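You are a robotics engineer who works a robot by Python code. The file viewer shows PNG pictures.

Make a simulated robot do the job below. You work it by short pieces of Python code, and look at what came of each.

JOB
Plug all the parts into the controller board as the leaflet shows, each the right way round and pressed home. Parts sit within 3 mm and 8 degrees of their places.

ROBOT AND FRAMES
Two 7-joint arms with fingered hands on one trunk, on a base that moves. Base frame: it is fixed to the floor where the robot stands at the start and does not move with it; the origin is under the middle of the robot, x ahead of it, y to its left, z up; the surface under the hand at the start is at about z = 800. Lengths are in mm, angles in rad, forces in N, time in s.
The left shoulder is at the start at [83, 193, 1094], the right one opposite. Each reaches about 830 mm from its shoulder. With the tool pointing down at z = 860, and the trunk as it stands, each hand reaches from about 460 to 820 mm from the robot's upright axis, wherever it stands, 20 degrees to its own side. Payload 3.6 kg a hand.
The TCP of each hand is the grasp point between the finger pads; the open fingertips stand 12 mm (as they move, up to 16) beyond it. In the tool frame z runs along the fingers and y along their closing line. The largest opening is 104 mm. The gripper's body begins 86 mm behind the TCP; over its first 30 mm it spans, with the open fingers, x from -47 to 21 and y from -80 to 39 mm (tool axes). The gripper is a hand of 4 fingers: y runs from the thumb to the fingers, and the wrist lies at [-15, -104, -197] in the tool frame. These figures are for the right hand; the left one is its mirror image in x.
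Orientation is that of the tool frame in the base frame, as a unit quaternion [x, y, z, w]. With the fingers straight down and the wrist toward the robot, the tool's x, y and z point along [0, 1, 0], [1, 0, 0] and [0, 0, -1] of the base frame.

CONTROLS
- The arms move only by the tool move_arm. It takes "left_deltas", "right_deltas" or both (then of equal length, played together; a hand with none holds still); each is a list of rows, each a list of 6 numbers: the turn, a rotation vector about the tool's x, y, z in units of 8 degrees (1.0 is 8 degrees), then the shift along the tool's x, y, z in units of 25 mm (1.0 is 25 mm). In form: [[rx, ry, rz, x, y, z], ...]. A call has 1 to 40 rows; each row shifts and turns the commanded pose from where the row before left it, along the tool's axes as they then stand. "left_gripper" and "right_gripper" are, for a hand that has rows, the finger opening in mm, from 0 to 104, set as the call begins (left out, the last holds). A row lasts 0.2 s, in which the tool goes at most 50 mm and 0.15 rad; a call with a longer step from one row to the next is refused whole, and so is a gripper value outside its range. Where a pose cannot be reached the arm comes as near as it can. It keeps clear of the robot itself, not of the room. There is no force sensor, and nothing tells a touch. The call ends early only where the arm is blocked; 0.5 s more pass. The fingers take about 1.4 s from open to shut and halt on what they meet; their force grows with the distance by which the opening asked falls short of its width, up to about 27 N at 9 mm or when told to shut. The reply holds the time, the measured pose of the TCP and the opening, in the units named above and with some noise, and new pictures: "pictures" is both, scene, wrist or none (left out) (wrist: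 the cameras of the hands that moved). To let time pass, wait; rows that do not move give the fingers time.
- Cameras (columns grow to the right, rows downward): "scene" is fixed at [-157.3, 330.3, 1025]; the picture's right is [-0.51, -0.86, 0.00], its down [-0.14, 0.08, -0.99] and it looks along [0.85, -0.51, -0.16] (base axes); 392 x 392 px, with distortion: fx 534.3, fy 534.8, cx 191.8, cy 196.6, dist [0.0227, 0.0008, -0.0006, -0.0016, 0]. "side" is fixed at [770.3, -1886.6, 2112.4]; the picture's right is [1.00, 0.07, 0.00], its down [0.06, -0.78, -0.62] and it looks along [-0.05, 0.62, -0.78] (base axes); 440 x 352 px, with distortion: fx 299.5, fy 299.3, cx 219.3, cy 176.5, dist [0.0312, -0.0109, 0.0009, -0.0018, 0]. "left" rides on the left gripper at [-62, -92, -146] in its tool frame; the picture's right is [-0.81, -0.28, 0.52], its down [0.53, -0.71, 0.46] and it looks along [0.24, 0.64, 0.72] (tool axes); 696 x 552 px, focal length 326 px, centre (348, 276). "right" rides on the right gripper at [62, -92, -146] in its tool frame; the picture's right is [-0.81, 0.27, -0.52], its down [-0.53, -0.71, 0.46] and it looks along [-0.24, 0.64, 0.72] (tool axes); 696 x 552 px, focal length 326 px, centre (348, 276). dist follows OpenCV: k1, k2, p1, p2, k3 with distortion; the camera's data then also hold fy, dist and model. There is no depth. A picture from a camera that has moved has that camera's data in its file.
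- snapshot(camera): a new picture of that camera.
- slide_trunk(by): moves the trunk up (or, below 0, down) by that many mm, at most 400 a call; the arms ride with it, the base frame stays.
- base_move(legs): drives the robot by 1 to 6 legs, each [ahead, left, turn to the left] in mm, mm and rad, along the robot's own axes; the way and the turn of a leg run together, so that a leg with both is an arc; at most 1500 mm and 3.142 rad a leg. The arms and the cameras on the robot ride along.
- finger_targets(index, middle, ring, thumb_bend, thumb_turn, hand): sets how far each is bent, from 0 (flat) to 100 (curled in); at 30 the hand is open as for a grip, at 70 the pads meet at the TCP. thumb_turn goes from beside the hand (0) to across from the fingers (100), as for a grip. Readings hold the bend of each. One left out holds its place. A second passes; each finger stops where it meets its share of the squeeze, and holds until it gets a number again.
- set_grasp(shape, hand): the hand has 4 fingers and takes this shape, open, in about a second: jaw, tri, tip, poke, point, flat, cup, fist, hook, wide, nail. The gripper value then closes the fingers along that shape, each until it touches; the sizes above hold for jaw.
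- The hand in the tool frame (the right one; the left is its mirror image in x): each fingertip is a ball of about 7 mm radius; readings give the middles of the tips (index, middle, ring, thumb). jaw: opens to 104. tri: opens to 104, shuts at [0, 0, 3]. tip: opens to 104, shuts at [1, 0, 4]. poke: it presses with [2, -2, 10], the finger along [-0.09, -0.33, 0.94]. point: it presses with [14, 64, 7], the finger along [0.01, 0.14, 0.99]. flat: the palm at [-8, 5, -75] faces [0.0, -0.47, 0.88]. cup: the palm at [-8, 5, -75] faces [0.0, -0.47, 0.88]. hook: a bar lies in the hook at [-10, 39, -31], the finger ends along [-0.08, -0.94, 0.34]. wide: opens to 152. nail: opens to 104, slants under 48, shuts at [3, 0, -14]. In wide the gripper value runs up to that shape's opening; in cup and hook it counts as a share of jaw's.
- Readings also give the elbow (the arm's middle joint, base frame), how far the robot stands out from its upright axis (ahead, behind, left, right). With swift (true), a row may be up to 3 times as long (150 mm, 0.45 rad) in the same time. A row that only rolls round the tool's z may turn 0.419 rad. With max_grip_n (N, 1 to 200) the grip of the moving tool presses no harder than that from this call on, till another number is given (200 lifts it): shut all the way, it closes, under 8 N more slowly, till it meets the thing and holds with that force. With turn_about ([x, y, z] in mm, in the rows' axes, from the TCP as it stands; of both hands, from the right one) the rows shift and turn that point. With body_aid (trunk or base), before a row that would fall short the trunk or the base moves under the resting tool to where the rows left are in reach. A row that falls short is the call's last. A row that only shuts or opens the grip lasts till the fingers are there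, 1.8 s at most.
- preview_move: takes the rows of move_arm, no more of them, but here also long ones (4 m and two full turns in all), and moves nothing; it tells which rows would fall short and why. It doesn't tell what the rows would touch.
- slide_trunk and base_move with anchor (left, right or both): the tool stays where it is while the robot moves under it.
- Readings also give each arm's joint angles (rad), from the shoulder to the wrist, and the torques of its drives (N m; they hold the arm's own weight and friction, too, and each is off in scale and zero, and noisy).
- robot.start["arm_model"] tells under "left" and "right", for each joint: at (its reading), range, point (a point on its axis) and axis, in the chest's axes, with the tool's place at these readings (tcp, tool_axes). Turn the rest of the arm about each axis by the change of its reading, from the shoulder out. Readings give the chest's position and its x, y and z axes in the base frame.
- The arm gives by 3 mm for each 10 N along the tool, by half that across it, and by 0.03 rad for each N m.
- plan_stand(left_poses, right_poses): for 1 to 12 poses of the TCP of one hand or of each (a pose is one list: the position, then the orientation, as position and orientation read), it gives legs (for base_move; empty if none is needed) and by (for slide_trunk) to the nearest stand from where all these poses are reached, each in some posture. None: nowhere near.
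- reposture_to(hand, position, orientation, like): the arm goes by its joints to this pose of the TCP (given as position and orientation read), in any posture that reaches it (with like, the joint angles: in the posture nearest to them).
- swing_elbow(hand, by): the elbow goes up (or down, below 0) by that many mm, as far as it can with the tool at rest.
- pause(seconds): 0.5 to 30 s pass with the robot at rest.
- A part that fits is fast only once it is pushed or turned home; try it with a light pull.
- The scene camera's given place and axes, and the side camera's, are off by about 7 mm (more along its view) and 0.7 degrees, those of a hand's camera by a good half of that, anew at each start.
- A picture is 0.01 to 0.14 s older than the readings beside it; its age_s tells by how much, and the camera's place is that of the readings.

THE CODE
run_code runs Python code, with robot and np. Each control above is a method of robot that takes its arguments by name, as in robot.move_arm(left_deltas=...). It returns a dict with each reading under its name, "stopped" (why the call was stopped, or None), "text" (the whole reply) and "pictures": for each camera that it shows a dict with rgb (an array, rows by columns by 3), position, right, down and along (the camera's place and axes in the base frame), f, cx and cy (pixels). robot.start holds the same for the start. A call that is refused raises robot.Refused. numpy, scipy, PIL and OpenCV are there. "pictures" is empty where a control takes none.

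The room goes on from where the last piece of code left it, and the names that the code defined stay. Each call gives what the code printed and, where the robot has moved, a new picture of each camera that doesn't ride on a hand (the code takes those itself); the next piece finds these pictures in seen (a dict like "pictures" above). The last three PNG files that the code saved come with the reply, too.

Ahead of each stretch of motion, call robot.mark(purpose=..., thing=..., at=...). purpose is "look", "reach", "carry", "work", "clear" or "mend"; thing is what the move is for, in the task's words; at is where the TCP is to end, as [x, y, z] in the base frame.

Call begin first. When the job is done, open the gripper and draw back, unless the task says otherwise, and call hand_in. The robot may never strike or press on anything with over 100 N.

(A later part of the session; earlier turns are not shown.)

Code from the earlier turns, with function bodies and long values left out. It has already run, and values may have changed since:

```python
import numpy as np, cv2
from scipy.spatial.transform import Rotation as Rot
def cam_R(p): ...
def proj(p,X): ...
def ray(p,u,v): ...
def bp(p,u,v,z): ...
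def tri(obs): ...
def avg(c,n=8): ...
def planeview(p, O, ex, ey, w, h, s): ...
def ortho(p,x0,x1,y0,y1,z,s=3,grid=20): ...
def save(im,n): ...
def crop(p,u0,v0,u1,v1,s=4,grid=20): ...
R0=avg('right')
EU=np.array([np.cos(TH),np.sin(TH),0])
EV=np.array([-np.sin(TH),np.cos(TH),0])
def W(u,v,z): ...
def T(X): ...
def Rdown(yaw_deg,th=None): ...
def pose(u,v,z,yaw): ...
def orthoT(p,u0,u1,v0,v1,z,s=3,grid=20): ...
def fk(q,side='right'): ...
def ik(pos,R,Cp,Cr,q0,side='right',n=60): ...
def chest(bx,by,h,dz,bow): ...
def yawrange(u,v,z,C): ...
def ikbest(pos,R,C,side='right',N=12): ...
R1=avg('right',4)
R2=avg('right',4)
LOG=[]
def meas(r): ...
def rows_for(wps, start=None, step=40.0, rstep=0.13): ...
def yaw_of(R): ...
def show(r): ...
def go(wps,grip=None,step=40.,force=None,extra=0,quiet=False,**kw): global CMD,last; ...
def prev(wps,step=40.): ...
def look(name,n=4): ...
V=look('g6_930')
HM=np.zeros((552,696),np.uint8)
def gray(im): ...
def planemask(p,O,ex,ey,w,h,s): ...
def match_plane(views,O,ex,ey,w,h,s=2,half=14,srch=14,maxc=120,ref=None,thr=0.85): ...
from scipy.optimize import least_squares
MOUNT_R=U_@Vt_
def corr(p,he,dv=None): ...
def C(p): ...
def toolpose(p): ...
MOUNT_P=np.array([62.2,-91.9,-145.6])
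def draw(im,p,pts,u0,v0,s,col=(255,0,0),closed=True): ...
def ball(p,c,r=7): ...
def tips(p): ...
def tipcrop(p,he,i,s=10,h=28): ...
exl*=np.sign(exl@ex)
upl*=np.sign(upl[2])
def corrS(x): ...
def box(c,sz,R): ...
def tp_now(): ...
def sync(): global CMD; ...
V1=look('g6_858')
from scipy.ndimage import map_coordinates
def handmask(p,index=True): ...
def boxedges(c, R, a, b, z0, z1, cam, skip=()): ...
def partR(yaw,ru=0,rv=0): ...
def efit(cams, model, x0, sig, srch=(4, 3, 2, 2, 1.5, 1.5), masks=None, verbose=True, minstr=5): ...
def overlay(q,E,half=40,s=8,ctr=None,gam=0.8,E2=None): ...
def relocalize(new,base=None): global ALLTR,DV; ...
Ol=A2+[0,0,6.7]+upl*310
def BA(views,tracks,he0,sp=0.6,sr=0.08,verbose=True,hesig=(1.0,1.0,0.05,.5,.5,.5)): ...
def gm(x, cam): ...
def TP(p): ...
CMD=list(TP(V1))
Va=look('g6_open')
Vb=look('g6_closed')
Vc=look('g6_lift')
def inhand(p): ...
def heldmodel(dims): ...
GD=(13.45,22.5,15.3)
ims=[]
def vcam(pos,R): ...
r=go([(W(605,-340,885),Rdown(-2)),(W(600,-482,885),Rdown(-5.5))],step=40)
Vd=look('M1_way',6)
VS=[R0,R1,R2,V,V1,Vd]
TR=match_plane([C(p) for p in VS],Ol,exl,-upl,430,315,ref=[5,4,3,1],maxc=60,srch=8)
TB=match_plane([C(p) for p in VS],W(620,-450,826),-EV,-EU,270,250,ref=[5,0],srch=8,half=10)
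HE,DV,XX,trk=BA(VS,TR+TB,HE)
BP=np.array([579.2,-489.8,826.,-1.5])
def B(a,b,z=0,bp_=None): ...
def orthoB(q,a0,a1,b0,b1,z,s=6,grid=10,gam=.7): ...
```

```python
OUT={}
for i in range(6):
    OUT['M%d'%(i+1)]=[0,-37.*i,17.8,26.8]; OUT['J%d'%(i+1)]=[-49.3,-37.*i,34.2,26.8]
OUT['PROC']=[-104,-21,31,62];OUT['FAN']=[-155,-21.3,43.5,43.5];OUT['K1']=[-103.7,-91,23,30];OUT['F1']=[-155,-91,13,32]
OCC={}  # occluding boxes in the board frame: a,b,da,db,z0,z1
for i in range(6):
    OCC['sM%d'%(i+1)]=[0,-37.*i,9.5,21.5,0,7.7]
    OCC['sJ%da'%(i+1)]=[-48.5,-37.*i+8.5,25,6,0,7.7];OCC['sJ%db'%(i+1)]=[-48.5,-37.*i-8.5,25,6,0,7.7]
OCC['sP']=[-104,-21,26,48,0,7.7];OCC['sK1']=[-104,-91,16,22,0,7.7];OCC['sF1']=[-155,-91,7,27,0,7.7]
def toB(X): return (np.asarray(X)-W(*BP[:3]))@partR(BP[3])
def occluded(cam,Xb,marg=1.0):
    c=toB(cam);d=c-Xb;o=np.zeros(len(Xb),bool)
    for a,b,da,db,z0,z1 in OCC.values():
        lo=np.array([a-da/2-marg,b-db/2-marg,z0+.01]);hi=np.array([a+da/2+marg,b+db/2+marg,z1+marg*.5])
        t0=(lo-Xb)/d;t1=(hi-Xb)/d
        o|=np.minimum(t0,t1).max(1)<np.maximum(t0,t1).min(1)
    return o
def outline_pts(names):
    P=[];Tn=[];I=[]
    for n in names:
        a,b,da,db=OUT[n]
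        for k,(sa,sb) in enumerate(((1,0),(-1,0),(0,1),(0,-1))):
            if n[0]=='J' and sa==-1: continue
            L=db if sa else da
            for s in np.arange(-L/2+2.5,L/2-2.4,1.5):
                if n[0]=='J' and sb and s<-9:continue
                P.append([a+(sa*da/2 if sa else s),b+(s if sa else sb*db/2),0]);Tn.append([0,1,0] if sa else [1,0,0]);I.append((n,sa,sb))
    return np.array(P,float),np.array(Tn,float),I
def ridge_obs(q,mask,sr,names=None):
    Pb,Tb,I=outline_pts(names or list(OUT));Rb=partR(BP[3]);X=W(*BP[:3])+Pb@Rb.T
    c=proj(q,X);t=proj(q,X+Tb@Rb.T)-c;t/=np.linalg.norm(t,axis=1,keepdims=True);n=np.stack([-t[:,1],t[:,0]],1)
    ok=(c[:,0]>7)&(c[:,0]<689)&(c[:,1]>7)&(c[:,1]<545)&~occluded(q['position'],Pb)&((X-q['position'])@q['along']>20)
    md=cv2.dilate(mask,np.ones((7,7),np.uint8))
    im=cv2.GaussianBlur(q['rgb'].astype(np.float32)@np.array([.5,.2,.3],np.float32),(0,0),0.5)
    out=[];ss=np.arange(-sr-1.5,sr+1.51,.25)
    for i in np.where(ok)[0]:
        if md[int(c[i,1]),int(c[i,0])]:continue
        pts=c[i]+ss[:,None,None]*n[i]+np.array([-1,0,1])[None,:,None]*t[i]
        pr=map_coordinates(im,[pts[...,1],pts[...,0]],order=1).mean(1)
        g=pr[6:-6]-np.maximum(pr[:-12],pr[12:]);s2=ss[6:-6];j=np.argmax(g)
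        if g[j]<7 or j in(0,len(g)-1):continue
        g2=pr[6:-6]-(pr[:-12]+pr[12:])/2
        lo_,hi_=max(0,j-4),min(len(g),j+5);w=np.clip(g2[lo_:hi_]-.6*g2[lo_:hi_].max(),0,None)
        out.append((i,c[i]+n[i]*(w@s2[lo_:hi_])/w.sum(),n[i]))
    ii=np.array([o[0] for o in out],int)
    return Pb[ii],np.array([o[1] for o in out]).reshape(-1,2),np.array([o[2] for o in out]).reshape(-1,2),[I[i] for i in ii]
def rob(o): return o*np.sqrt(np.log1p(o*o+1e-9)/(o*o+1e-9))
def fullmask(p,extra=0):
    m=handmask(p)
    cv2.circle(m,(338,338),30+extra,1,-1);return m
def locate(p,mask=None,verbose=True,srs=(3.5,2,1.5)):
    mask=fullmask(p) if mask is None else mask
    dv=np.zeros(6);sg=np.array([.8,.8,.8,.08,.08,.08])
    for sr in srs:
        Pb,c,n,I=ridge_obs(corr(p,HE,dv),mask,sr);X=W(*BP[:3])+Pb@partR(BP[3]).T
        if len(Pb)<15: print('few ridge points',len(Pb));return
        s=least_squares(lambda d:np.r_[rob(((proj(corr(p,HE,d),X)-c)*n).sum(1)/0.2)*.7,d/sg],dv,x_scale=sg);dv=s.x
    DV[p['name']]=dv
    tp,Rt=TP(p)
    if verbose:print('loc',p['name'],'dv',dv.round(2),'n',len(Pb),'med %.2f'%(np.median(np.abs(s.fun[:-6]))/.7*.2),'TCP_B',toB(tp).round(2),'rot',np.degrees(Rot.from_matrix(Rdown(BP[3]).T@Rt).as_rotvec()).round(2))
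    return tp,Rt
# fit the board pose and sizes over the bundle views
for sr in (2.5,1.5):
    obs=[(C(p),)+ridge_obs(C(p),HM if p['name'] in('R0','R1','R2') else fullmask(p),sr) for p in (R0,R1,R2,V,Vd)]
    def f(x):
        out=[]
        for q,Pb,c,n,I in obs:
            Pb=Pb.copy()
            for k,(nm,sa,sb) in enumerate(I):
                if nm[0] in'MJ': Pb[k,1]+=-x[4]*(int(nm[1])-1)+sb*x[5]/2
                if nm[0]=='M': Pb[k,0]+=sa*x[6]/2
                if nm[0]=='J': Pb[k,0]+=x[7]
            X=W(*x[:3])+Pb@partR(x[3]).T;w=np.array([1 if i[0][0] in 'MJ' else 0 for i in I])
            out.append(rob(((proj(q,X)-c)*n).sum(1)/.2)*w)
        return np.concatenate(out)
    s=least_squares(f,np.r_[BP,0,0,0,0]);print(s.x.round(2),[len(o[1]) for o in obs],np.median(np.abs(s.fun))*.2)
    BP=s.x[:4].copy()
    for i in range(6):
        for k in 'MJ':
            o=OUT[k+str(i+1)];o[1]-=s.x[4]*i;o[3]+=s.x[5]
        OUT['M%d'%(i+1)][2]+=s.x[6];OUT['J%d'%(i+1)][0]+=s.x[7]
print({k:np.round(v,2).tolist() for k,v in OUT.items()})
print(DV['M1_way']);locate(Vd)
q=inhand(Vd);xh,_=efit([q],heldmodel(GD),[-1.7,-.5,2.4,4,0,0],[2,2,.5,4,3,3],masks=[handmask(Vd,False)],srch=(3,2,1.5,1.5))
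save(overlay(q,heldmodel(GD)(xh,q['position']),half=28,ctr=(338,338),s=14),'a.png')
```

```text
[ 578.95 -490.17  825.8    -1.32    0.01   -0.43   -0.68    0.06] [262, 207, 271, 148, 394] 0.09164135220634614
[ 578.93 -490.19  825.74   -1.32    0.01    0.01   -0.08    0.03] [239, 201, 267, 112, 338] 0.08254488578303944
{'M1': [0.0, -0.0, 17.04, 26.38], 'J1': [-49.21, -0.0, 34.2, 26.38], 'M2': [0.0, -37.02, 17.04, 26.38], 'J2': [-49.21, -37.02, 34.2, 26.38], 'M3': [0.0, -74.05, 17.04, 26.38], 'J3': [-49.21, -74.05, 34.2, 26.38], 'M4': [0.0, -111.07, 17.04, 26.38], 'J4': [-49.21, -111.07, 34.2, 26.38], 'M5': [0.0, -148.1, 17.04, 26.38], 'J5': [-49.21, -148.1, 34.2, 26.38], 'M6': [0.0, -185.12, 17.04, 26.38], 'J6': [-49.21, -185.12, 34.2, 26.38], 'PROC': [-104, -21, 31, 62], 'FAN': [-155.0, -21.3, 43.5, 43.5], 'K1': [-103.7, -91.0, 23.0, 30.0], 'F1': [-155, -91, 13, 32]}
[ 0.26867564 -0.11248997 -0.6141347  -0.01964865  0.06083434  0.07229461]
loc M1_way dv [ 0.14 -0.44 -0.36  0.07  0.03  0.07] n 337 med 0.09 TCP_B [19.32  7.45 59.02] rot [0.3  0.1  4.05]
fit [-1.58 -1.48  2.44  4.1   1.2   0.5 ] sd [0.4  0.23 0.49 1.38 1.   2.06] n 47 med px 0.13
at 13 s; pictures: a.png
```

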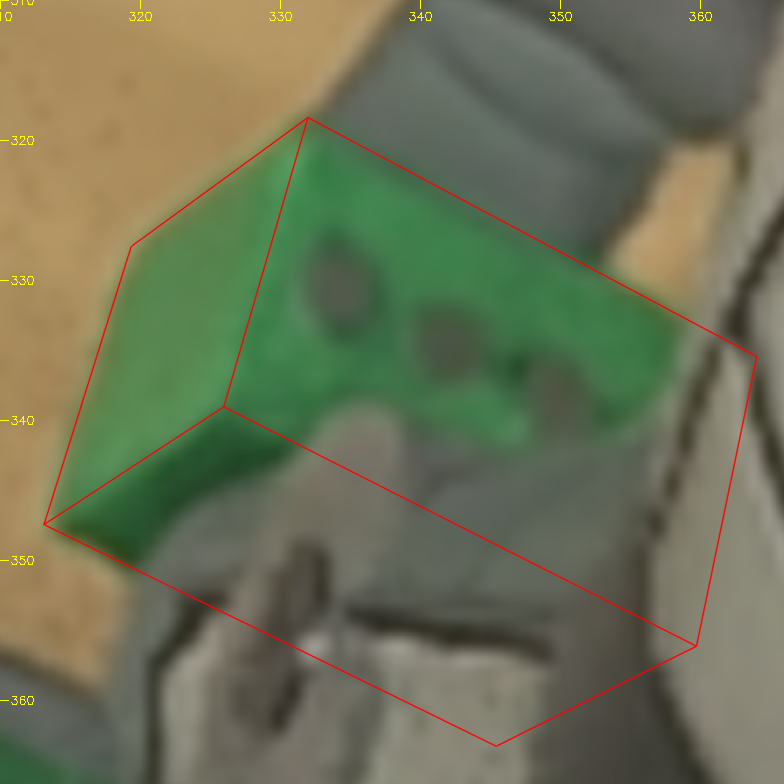

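```python
def tool_for(xh,a,b,ztop,yaw=0,tilt=1.0,pivot=18):
    # tool pose that puts the held part's reference point (top centre) over board point (a,b), at height ztop
    Rh=partR(xh[3],xh[4]*tilt,xh[5]*tilt); Rt_=partR(BP[3]+yaw)
    M=Rt_@Rh.T
    low=W(*xh[:3])+partR(xh[3],xh[4],xh[5])@np.array([0,0,-pivot])
    return B(a,b,ztop-pivot)-M@low, M@Rdown(0)
def part_in_B(p,xh,pivot=0):
    tp,Rt=TP(p);M=Rt@Rdown(0).T;Rp=M@partR(xh[3],xh[4],xh[5])
    X=tp+M@W(*xh[:3])+Rp@np.array([0,0,-pivot])
    return toB(X),np.degrees(Rot.from_matrix(partR(BP[3]).T@Rp).as_rotvec())
for p in (Va,Vb,Vc,Vd):
    q=inhand(p);efit([q],heldmodel(GD),[-1.7 if p is not Va else -.4,-.5,2.4,4 if p is not Va else 0,0,0],[2,2,.5,4,3,3],masks=[handmask(p,False)],srch=(2,1.5,1.5))
xh=np.array([-1.6,-1.0,2.4,4.3,0.4,0.5])
CMD=list(TP(Vd))
tg=tool_for(xh,0,0,7.6+15+7+2.5,tilt=0)
r=go([(tg[0]+[0,0,8],tg[1],25),(tg[0],tg[1],10)])
Ve=look('M1_hover',6);locate(Ve)
q=inhand(Ve);xh,_=efit([q],heldmodel(GD),xh,[2,2,.5,4,3,3],masks=[handmask(Ve,False)],srch=(2,1.5,1.5))
print(part_in_B(Ve,xh,22))
def outl_edges(n):
    a,b,da,db=OUT[n];c=[B(a+i*da/2,b+j*db/2) for i,j in((1,1),(1,-1),(-1,-1),(-1,1))];return [(c[i],c[(i+1)%4]) for i in range(4)]
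def held_world(p,xh,model):
    tp,Rt=TP(p);M=Rt@Rdown(0).T
    return [(tp+M@a,tp+M@b) for a,b in model(xh,inhand(p)['position'])]
save(overlay(C(Ve),held_world(Ve,xh,heldmodel(GD)),half=50,s=10,ctr=(330,350),E2=outl_edges('M1')+outl_edges('M2')),'a.png')
save(crop(avg('scene',10),245,175,305,235,14),'s.png')
```

```text
fit [-0.27 -0.63  2.46  0.24  0.27  0.33] sd [0.29 0.21 0.46 0.76 0.88 0.67] n 77 med px 0.10
fit [-1.72 -1.11  2.4   6.13  0.94  0.26] sd [0.41 0.25 0.49 1.36 1.14 2.12] n 46 med px 0.15
fit [-1.88 -0.77  2.38  4.49 -1.05  0.19] sd [0.41 0.22 0.49 1.24 0.9  2.11] n 47 med px 0.13
fit [-1.56 -1.5   2.44  4.02  1.29  0.59] sd [0.4  0.23 0.49 1.34 0.99 2.06] n 47 med px 0.14
t 14.2 T [ 581.8 -489.8  854.9] yaw -5.78 | meas-cmd [ 1.1 -0.4 -0.5] [0.08 0.09 0.15] | w 6.9 stopped None
NOTE ["right joints allow a turn about the tool's z of: [2.269, -6.283]"]
loc M1_hover dv [-1.9  -0.18  1.08  0.06  0.02  0.05] n 304 med 0.08 TCP_B [ 2.44  0.83 30.32] rot [-0.07  0.12  4.3 ]
fit [-1.58 -0.86  2.41  3.21 -0.92  0.96] sd [0.41 0.22 0.49 1.35 0.89 2.11] n 47 med px 0.12
(array([ 0.43714707, -0.19229456, 10.72388825]), array([-0.73174667,  0.93818285, -1.09157245]))
at 14 s; pictures: scene, side, a.png, s.png
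```

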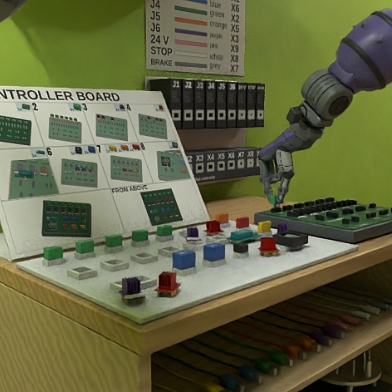

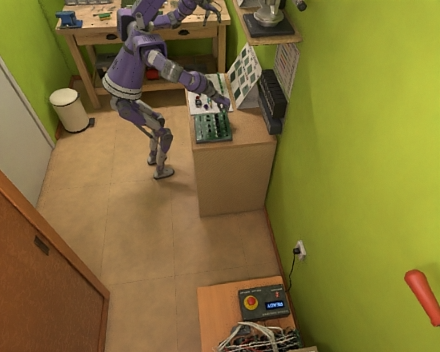

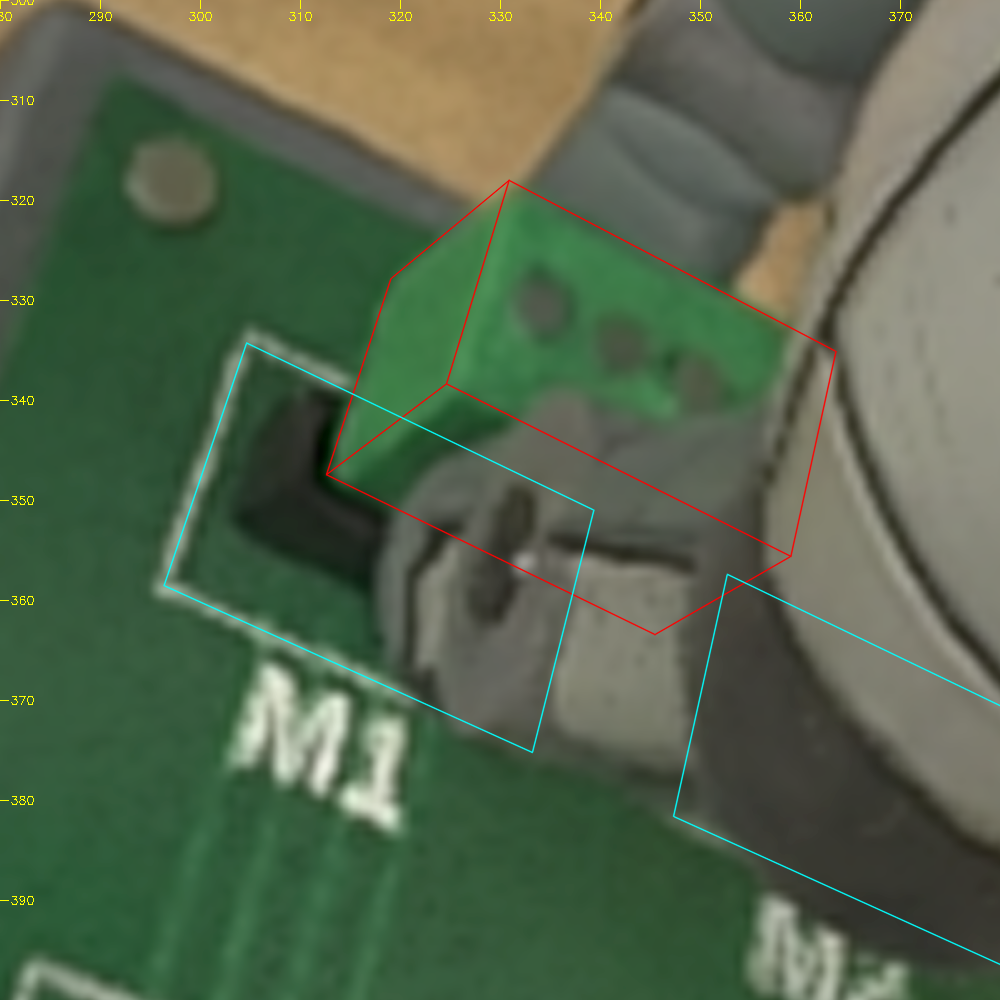

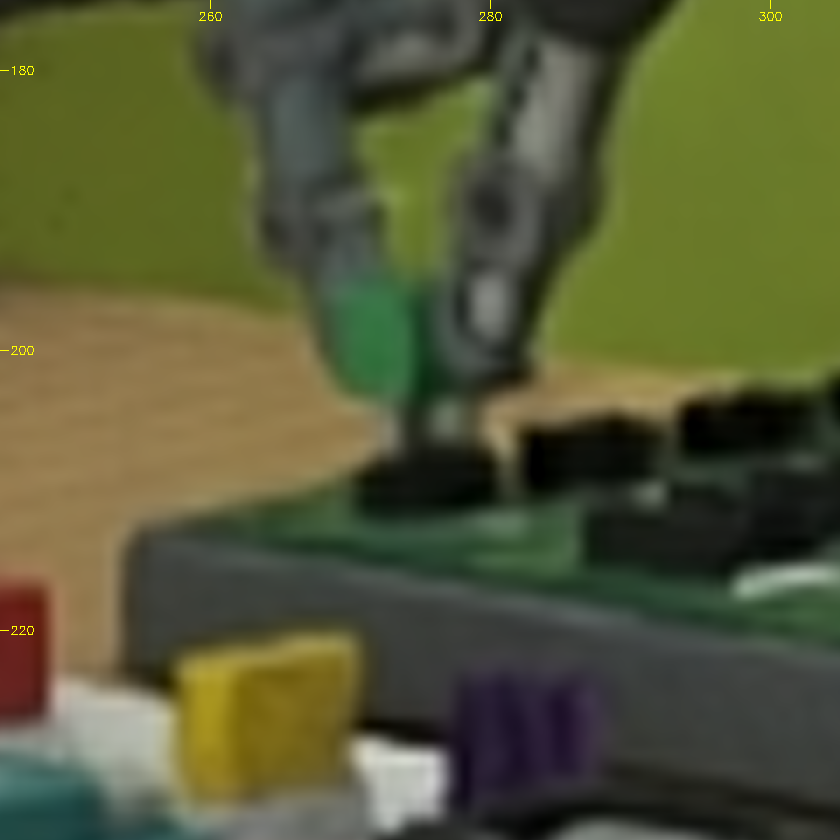

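```python
def resid(p,mask=None):
    q=C(p);Pb,c,n,I=ridge_obs(q,fullmask(p) if mask is None else mask,2.0);X=W(*BP[:3])+Pb@partR(BP[3]).T
    out={}
    for k in range(len(I)):
        Xo=toB(bp(q,c[k,0],c[k,1],BP[2]));d=Xo-Pb[k];out.setdefault(I[k],[]).append(d[0] if I[k][1] else d[1])
    return {k:(round(float(np.median(v)),2),len(v)) for k,v in out.items()}
print(resid(Ve));print(resid(Vd))
q=C(Ve);im=orthoB(q,-80,25,-120,30,0,9,0)
for n in OUT:
    a,b,da,db=OUT[n];cv2.rectangle(im,(int((30-b-db/2)*9),int((25-a-da/2)*9)),(int((30-b+db/2)*9),int((25-a+da/2)*9)),(255,0,0),1)
save(im,'a.png')
```

```text
{('M1', -1, 0): (-0.09, 7), ('M1', 0, 1): (0.08, 9), ('J1', 1, 0): (-0.0, 15), ('J1', 0, 1): (-0.02, 16), ('J2', 1, 0): (-0.01, 15), ('J2', 0, 1): (0.04, 16), ('M3', -1, 0): (-0.1, 9), ('M3', 0, -1): (-0.2, 1), ('J3', 1, 0): (0.04, 15), ('J3', 0, 1): (-0.12, 16), ('M4', 1, 0): (0.19, 3), ('M4', -1, 0): (-0.05, 15), ('M4', 0, 1): (0.09, 6), ('M4', 0, -1): (-0.24, 1), ('J4', 1, 0): (0.01, 15), ('J4', 0, 1): (0.05, 16), ('M5', 1, 0): (0.21, 4), ('M5', -1, 0): (-0.03, 15), ('M5', 0, 1): (-0.14, 6), ('M5', 0, -1): (-0.02, 1), ('J5', 1, 0): (-0.0, 15), ('J5', 0, 1): (-0.07, 12), ('M6', 1, 0): (0.13, 4), ('M6', -1, 0): (0.02, 12), ('M6', 0, 1): (0.32, 8), ('M6', 0, -1): (0.28, 1), ('J6', 1, 0): (-0.06, 15), ('J6', 0, 1): (-0.31, 2), ('PROC', 1, 0): (0.01, 30), ('PROC', 0, 1): (0.04, 4)}
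{('M1', 1, 0): (0.46, 1), ('M1', -1, 0): (-0.07, 15), ('M1', 0, 1): (0.06, 9), ('M1', 0, -1): (-0.31, 1), ('J1', 1, 0): (0.03, 15), ('J1', 0, 1): (-0.03, 16), ('M2', 1, 0): (0.31, 1), ('M2', -1, 0): (-0.08, 15), ('M2', 0, 1): (0.13, 9), ('M2', 0, -1): (-0.13, 1), ('J2', 1, 0): (0.05, 15), ('J2', 0, 1): (0.08, 16), ('M3', -1, 0): (-0.05, 15), ('M3', 0, 1): (-0.09, 8), ('M3', 0, -1): (-0.07, 1), ('J3', 1, 0): (0.01, 15), ('J3', 0, 1): (-0.09, 16), ('M4', 1, 0): (0.3, 4), ('M4', -1, 0): (-0.01, 15), ('M4', 0, 1): (-0.06, 9), ('M4', 0, -1): (-0.03, 1), ('J4', 1, 0): (0.01, 15), ('J4', 0, 1): (0.11, 16), ('M5', 1, 0): (0.14, 5), ('M5', -1, 0): (0.03, 13), ('M5', 0, 1): (-0.16, 9), ('M5', 0, -1): (-0.14, 1), ('J5', 1, 0): (-0.0, 15), ('J5', 0, 1): (0.08, 14), ('M6', 1, 0): (0.12, 5), ('M6', -1, 0): (-0.02, 13), ('M6', 0, 1): (0.01, 9), ('M6', 0, -1): (-0.03, 1), ('J6', 1, 0): (-0.08, 15), ('J6', 0, 1): (-0.03, 8)}
at 14 s; pictures: a.png
```

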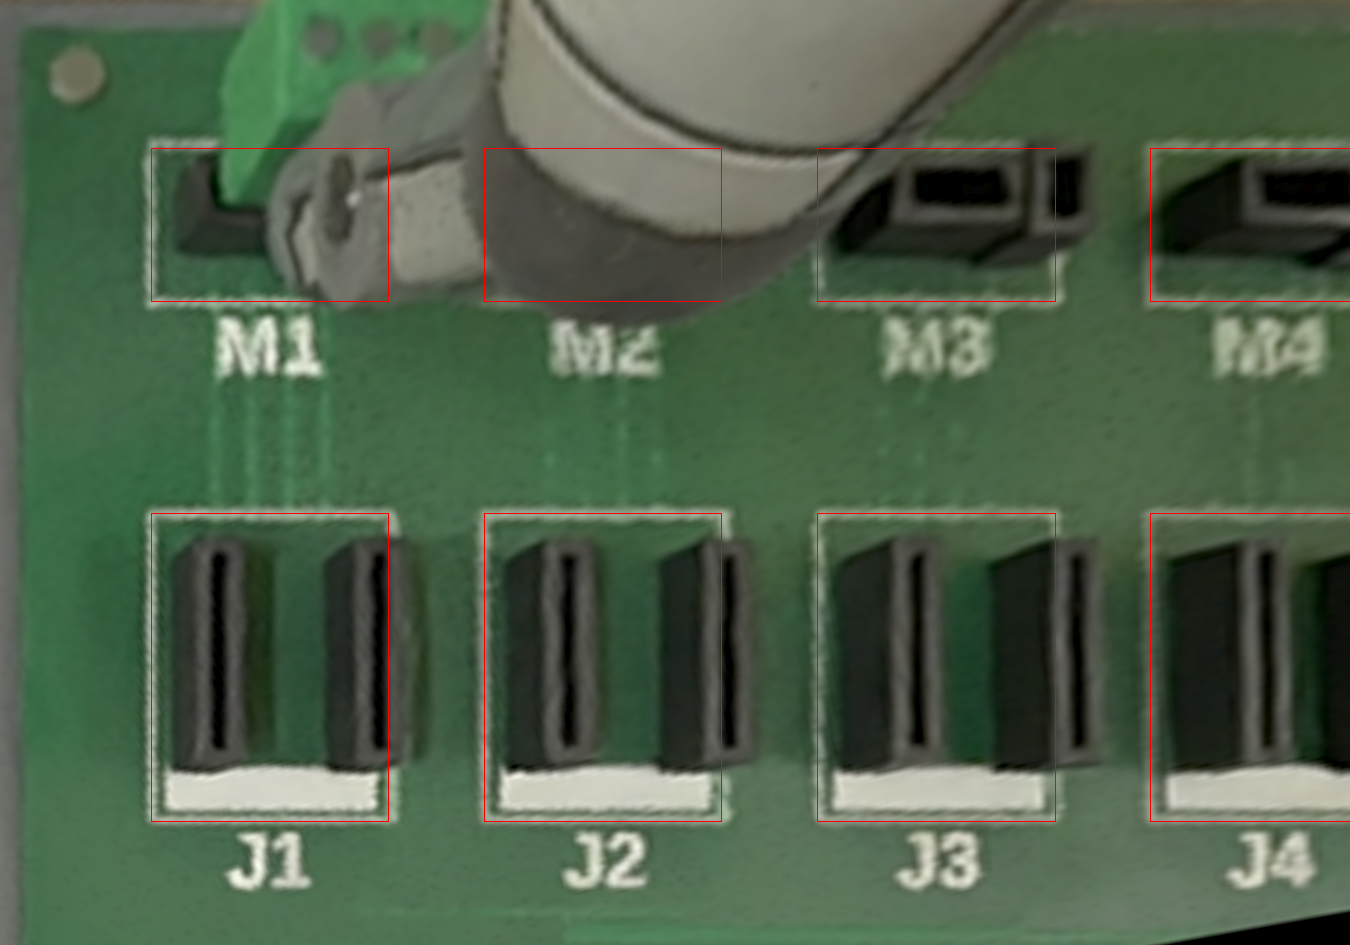

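```python
sh=partR(BP[3])@np.array([0.23,-0.31,0]);BP[:2]+=T(sh)[:2]
for n,o in OUT.items():
    if n[0]=='M':o[2:]=[17.5,27.0]
    elif n[0]=='J':o[0]=-49.45;o[2:]=[34.25,27.0]
    else:o[0]-=.23;o[1]+=.31
locate(Ve)
def heldfit(p,model,x0,sig=(2,2,.5,4,3,3),srch=(2,1.5,1.5),**k):
    q=inhand(p);x,_=efit([q],model,x0,sig,masks=[handmask(p,False)],srch=srch,**k);return x
def dB(a,b,z): return partR(BP[3])@np.array([a,b,z],float)
robot.mark(purpose='work',thing='press green terminal block into M1',at=B(1.8,1,18).tolist())
r=go([(CMD[0]+dB(-0.2,0,-7),CMD[1],3.5)])
Vf=look('M1_in',4);locate(Vf);x2=heldfit(Vf,heldmodel(GD),xh);print(part_in_B(Vf,x2,22),r['right_joint torques'],LOG[-2][2]['right_joint torques'])
save(overlay(C(Vf),held_world(Vf,x2,heldmodel(GD)),half=50,s=10,ctr=(330,350),E2=outl_edges('M1')+outl_edges('M2')),'a.png')
save(crop(avg('scene',10),245,175,305,235,14),'s.png')
```

```text
loc M1_hover dv [-2.03 -0.2   1.1   0.07 -0.02  0.05] n 303 med 0.08 TCP_B [ 2.19  1.17 30.39] rot [-0.11  0.13  4.29]
t 15.1 T [ 582.8 -490.4  851.9] yaw -5.61 | meas-cmd [ 2.2 -0.9  3.5] [-0.17  0.15 -0.01] | w 6.9 stopped None
NOTE ["right joints allow a turn about the tool's z of: [2.269, -6.283]"]
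loc M1_in dv [-1.57  0.41 -0.55  0.11  0.01  0.05] n 292 med 0.07 TCP_B [ 2.17  1.9  26.69] rot [-0.23  0.16  4.31]
fit [-1.18 -0.99  2.44  3.31 -2.18  1.27] sd [0.41 0.23 0.49 1.33 0.93 2.33] n 45 med px 0.16
(array([0.45382995, 0.26169133, 7.14116831]), array([-1.93441317,  1.17835902, -0.99535603])) [4.01, 12.73, 2.77, 0.32, 0.04, 0.02, 0.03] [6.55, 13.47, 5.32, -0.01, -0.34, 0.09, 0.1]
at 15 s; pictures: scene, side, a.png, s.png
```

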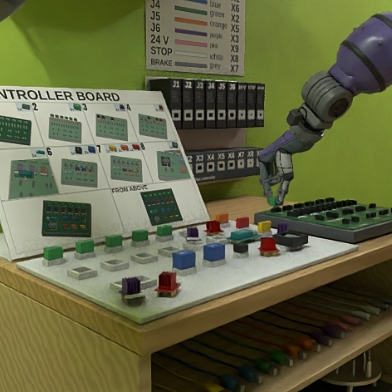

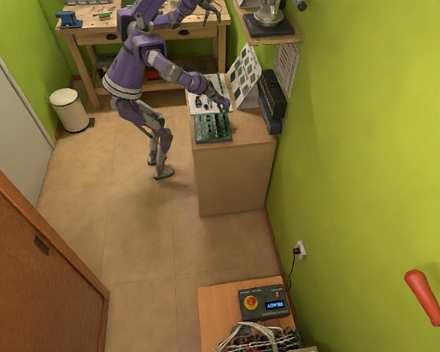

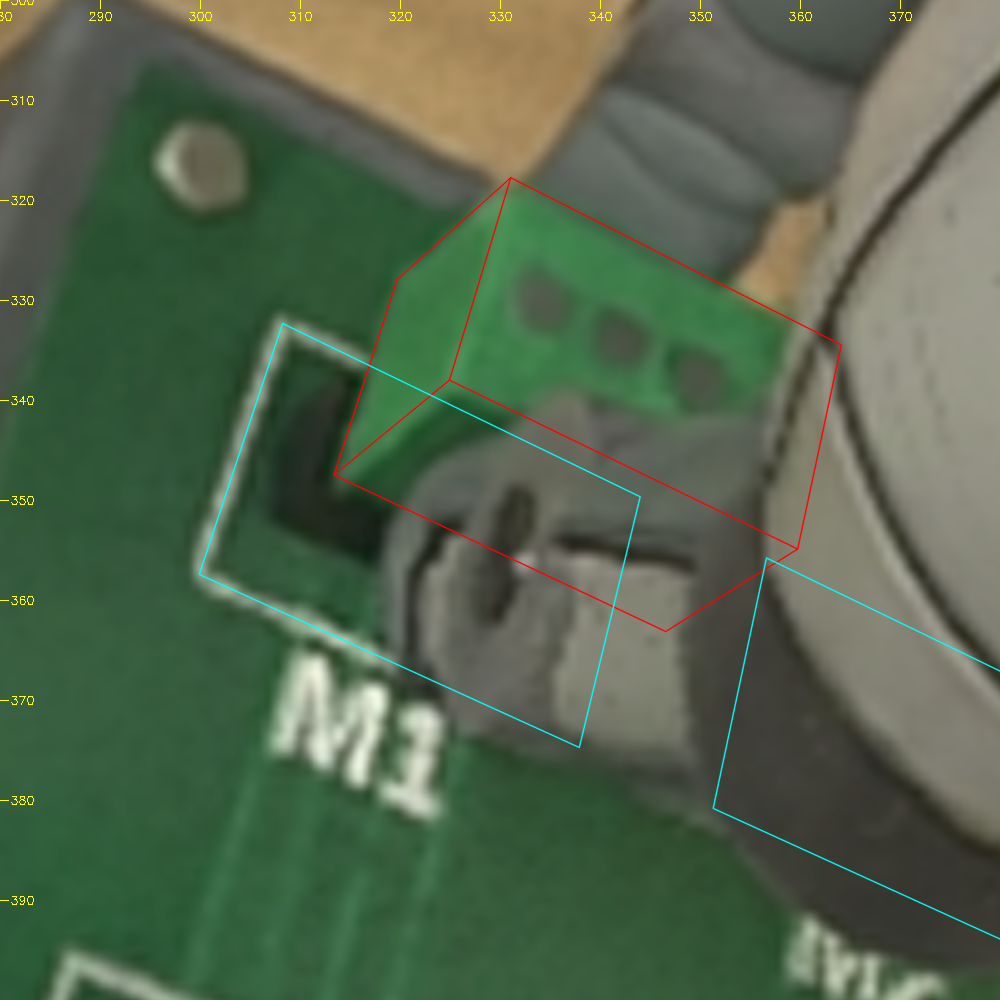

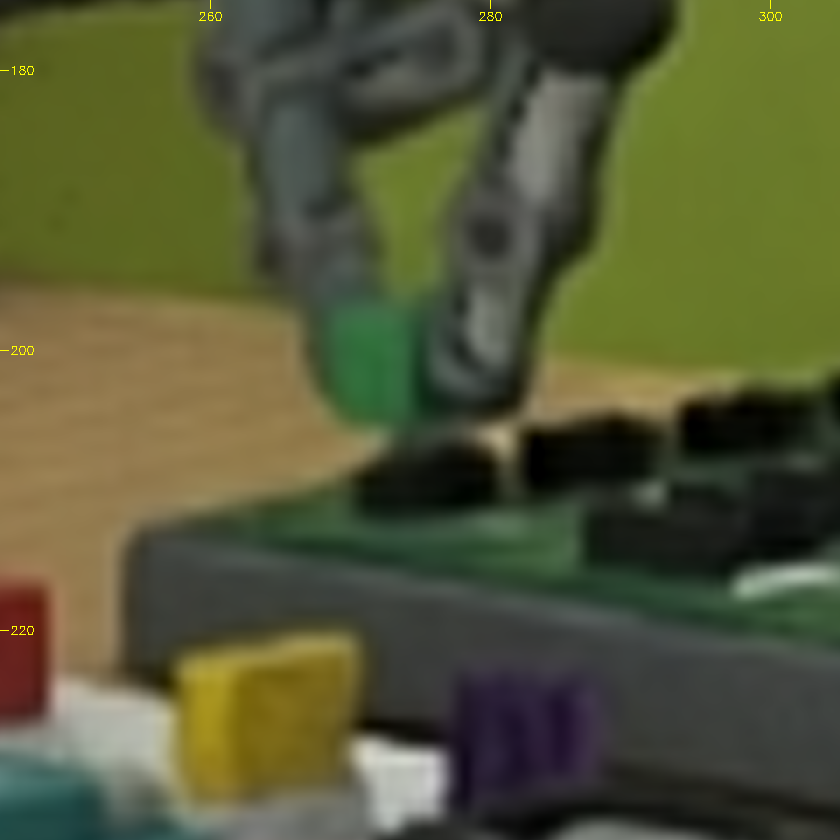

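```python
def force_est(r1_,r0_):
    q=r1_['right_joint angles'];p,Rc,pts,axs=fk(q);Cr=np.array(r1_['chest axes']).T
    J=(Cr@np.cross(axs,p-pts).T)/1000
    dt=np.array(r1_['right_joint torques'])-np.array(r0_['right_joint torques'])
    w=np.array([1/.5,1/.5,1/.4,1/.4,1/.1,1/.1,1/.05])
    return T(np.linalg.lstsq(J.T*w[:,None],-dt*w,rcond=None)[0]).round(1)
print(force_est(Vf['r'],Ve['r']))
r=go([(CMD[0]+dB(0,0,-3),CMD[1],1.5)])
Vg=look('M1_in2',4);locate(Vg);x2=heldfit(Vg,heldmodel(GD),xh);print(part_in_B(Vg,x2,22),force_est(r,Ve['r']),r['right_fingertips'])
save(overlay(C(Vg),held_world(Vg,x2,heldmodel(GD)),half=50,s=10,ctr=(330,350),E2=outl_edges('M1')+outl_edges('M2')),'a.png')
save(crop(avg('scene',10),245,175,305,235,14),'s.png')
```

```text
[2.  0.2 4.6]
t 15.8 T [ 582.7 -489.7  850.5] yaw -5.61 | meas-cmd [ 2.1 -0.2  5.1] [-0.17  0.15 -0.01] | w 7.3 stopped None
NOTE ["right joints allow a turn about the tool's z of: [2.269, -6.283]"]
loc M1_in2 dv [-0.72 -0.94  0.88  0.12  0.01  0.13] n 293 med 0.08 TCP_B [ 2.37  2.3  25.05] rot [-0.36  0.14  4.26]
fit [-1.05 -0.86  2.41  2.33 -3.84  0.4 ] sd [0.41 0.2  0.49 1.25 0.71 2.17] n 45 med px 0.13
(array([1.11742306, 0.09426762, 5.500836  ]), array([-3.68573665,  0.25611612, -1.93458899])) [0.2 0.6 9.3] [[0.1, 10.3, 3.5], [-8.0, -1.8, -59.1], [-25.0, -3.3, -65.7], [0.8, -11.2, 1.9]]
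at 16 s; pictures: scene, side, a.png, s.png
```

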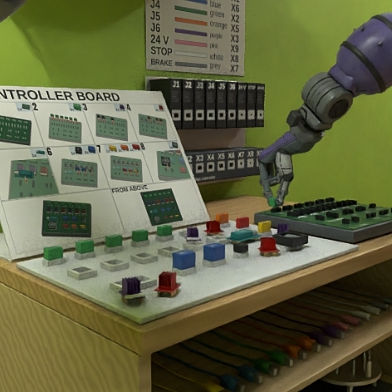

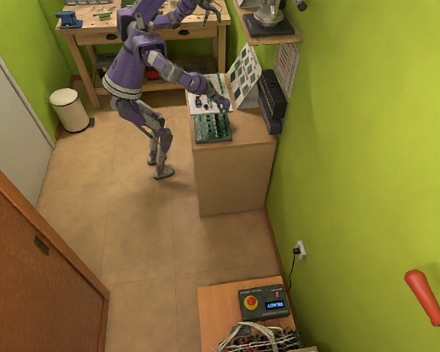

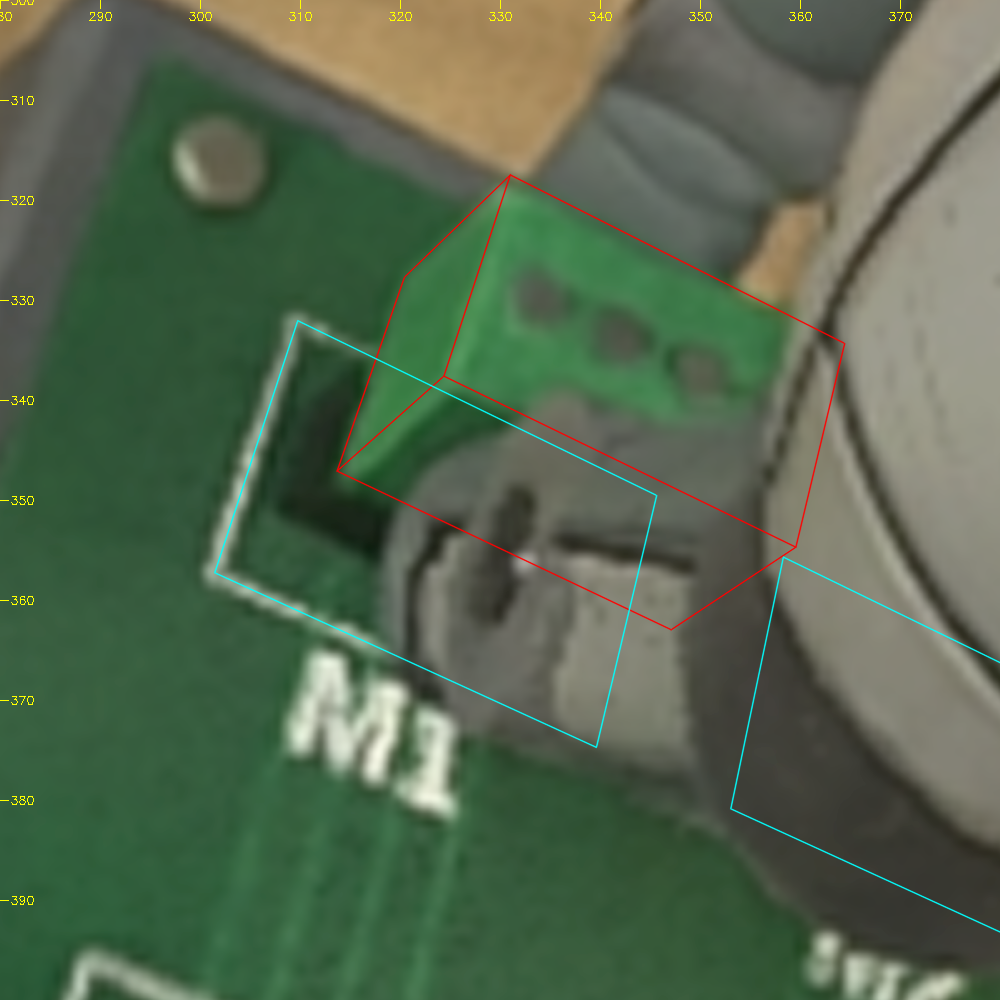

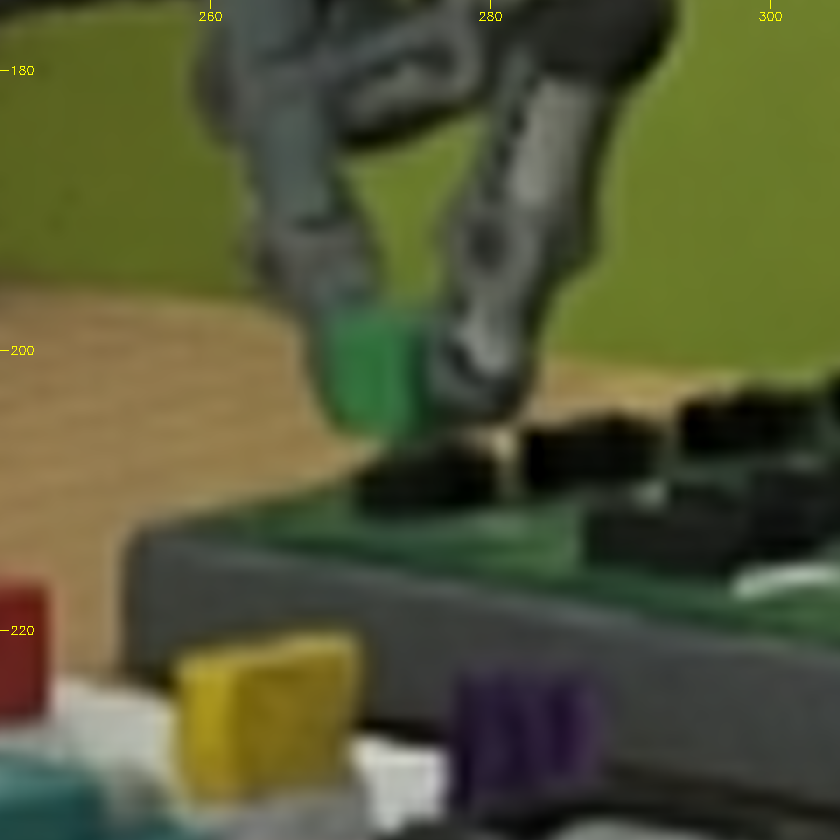

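```python
r=go([(CMD[0]+dB(-0.3,-1.3,-5),CMD[1],1.7)])
Vg=look('M1_in3',4);locate(Vg);x2=heldfit(Vg,heldmodel(GD),xh);print(part_in_B(Vg,x2,22),force_est(r,Ve['r']),r['right_fingertips'])
save(overlay(C(Vg),held_world(Vg,x2,heldmodel(GD)),half=50,s=10,ctr=(330,350),E2=outl_edges('M1')+outl_edges('M2')),'a.png')
save(crop(avg('scene',10),245,175,305,235,14),'s.png')
```

```text
t 16.8 T [ 583.3 -490.6  846.2] yaw -5.61 | meas-cmd [3.1 0.2 5.8] [-0.33  0.14 -0.01] | w 7.3 stopped None
NOTE ["right joints allow a turn about the tool's z of: [2.269, -5.934]"]
loc M1_in3 dv [-2.33 -0.76  0.67  0.13  0.01  0.04] n 245 med 0.07 TCP_B [ 2.08  1.65 20.81] rot [-0.36  0.08  4.22]
fit [-0.93 -1.06  2.44  3.29 -2.54  0.76] sd [0.42 0.2  0.49 1.33 0.72 2.21] n 45 med px 0.15
(array([ 0.83561385, -0.26407538,  1.25416993]), array([-2.40951268,  0.5696921 , -0.93339547])) [ 0.7  0.3 10.6] [[0.1, 10.3, 3.5], [-8.0, -1.8, -59.1], [-25.0, -3.3, -65.7], [0.8, -11.2, 1.9]]
at 17 s; pictures: scene, side, a.png, s.png
```

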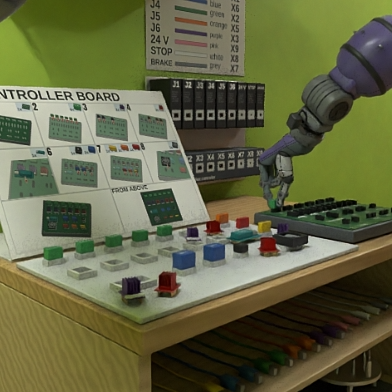

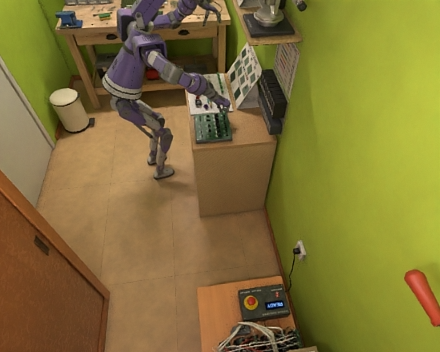

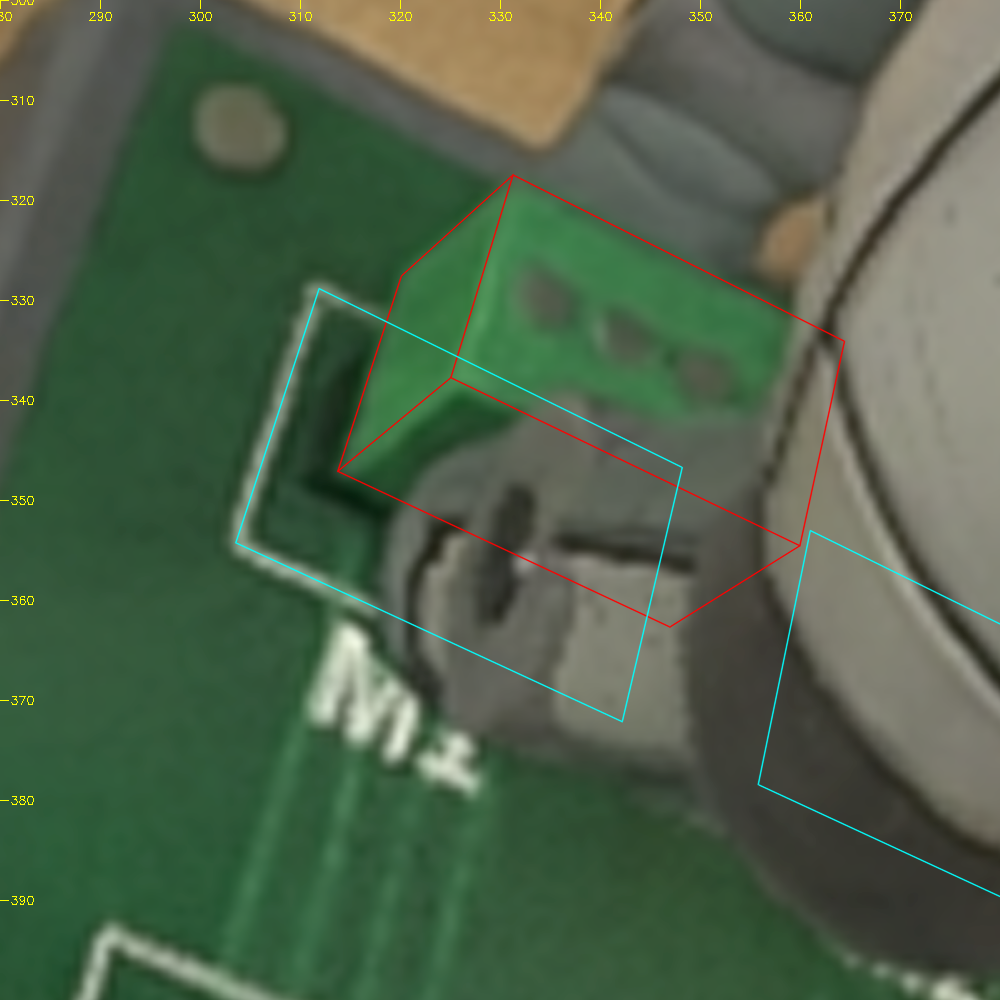

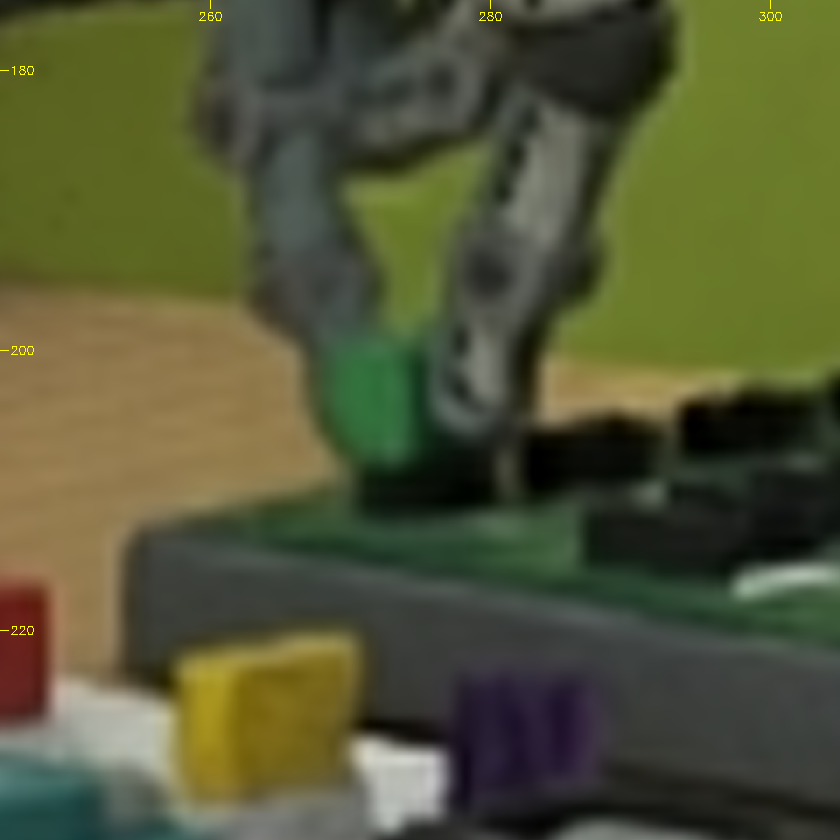

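```python
r=go([(CMD[0]+dB(-0.3,-0.6,-4),CMD[1],2)])
Vg=look('M1_in4',4);locate(Vg);x2=heldfit(Vg,heldmodel(GD),xh);print(part_in_B(Vg,x2,22),force_est(r,Ve['r']),r['right_fingertips'])
save(overlay(C(Vg),held_world(Vg,x2,heldmodel(GD)),half=50,s=10,ctr=(330,350),E2=outl_edges('M1')+outl_edges('M2')),'a.png')
save(crop(avg('scene',10),245,175,305,235,14),'s.png')
```

```text
t 17.6 T [ 580.7 -489.4  845.5] yaw -5.61 | meas-cmd [0.8 2.  9.1] [-0.49 -0.03 -0.01] | w 7.3 stopped None
NOTE ["right joints allow a turn about the tool's z of: [2.269, -5.934]"]
loc M1_in4 dv [-0.89 -0.03 -0.07  0.13 -0.04  0.15] n 239 med 0.07 TCP_B [ 2.23  1.45 20.03] rot [-0.59  0.16  4.22]
fit [-1.01 -1.36  2.43  4.05 -1.51  0.17] sd [0.42 0.2  0.49 1.37 0.72 2.15] n 45 med px 0.13
(array([ 1.21232241, -0.35788673,  0.45675621]), array([-1.35188063, -0.31453526, -0.17797573])) [-0.7 -0.1 17.4] [[0.1, 10.3, 3.5], [-8.0, -1.8, -59.1], [-25.0, -3.3, -65.7], [0.8, -11.2, 1.9]]
at 18 s; pictures: scene, side, a.png, s.png
```

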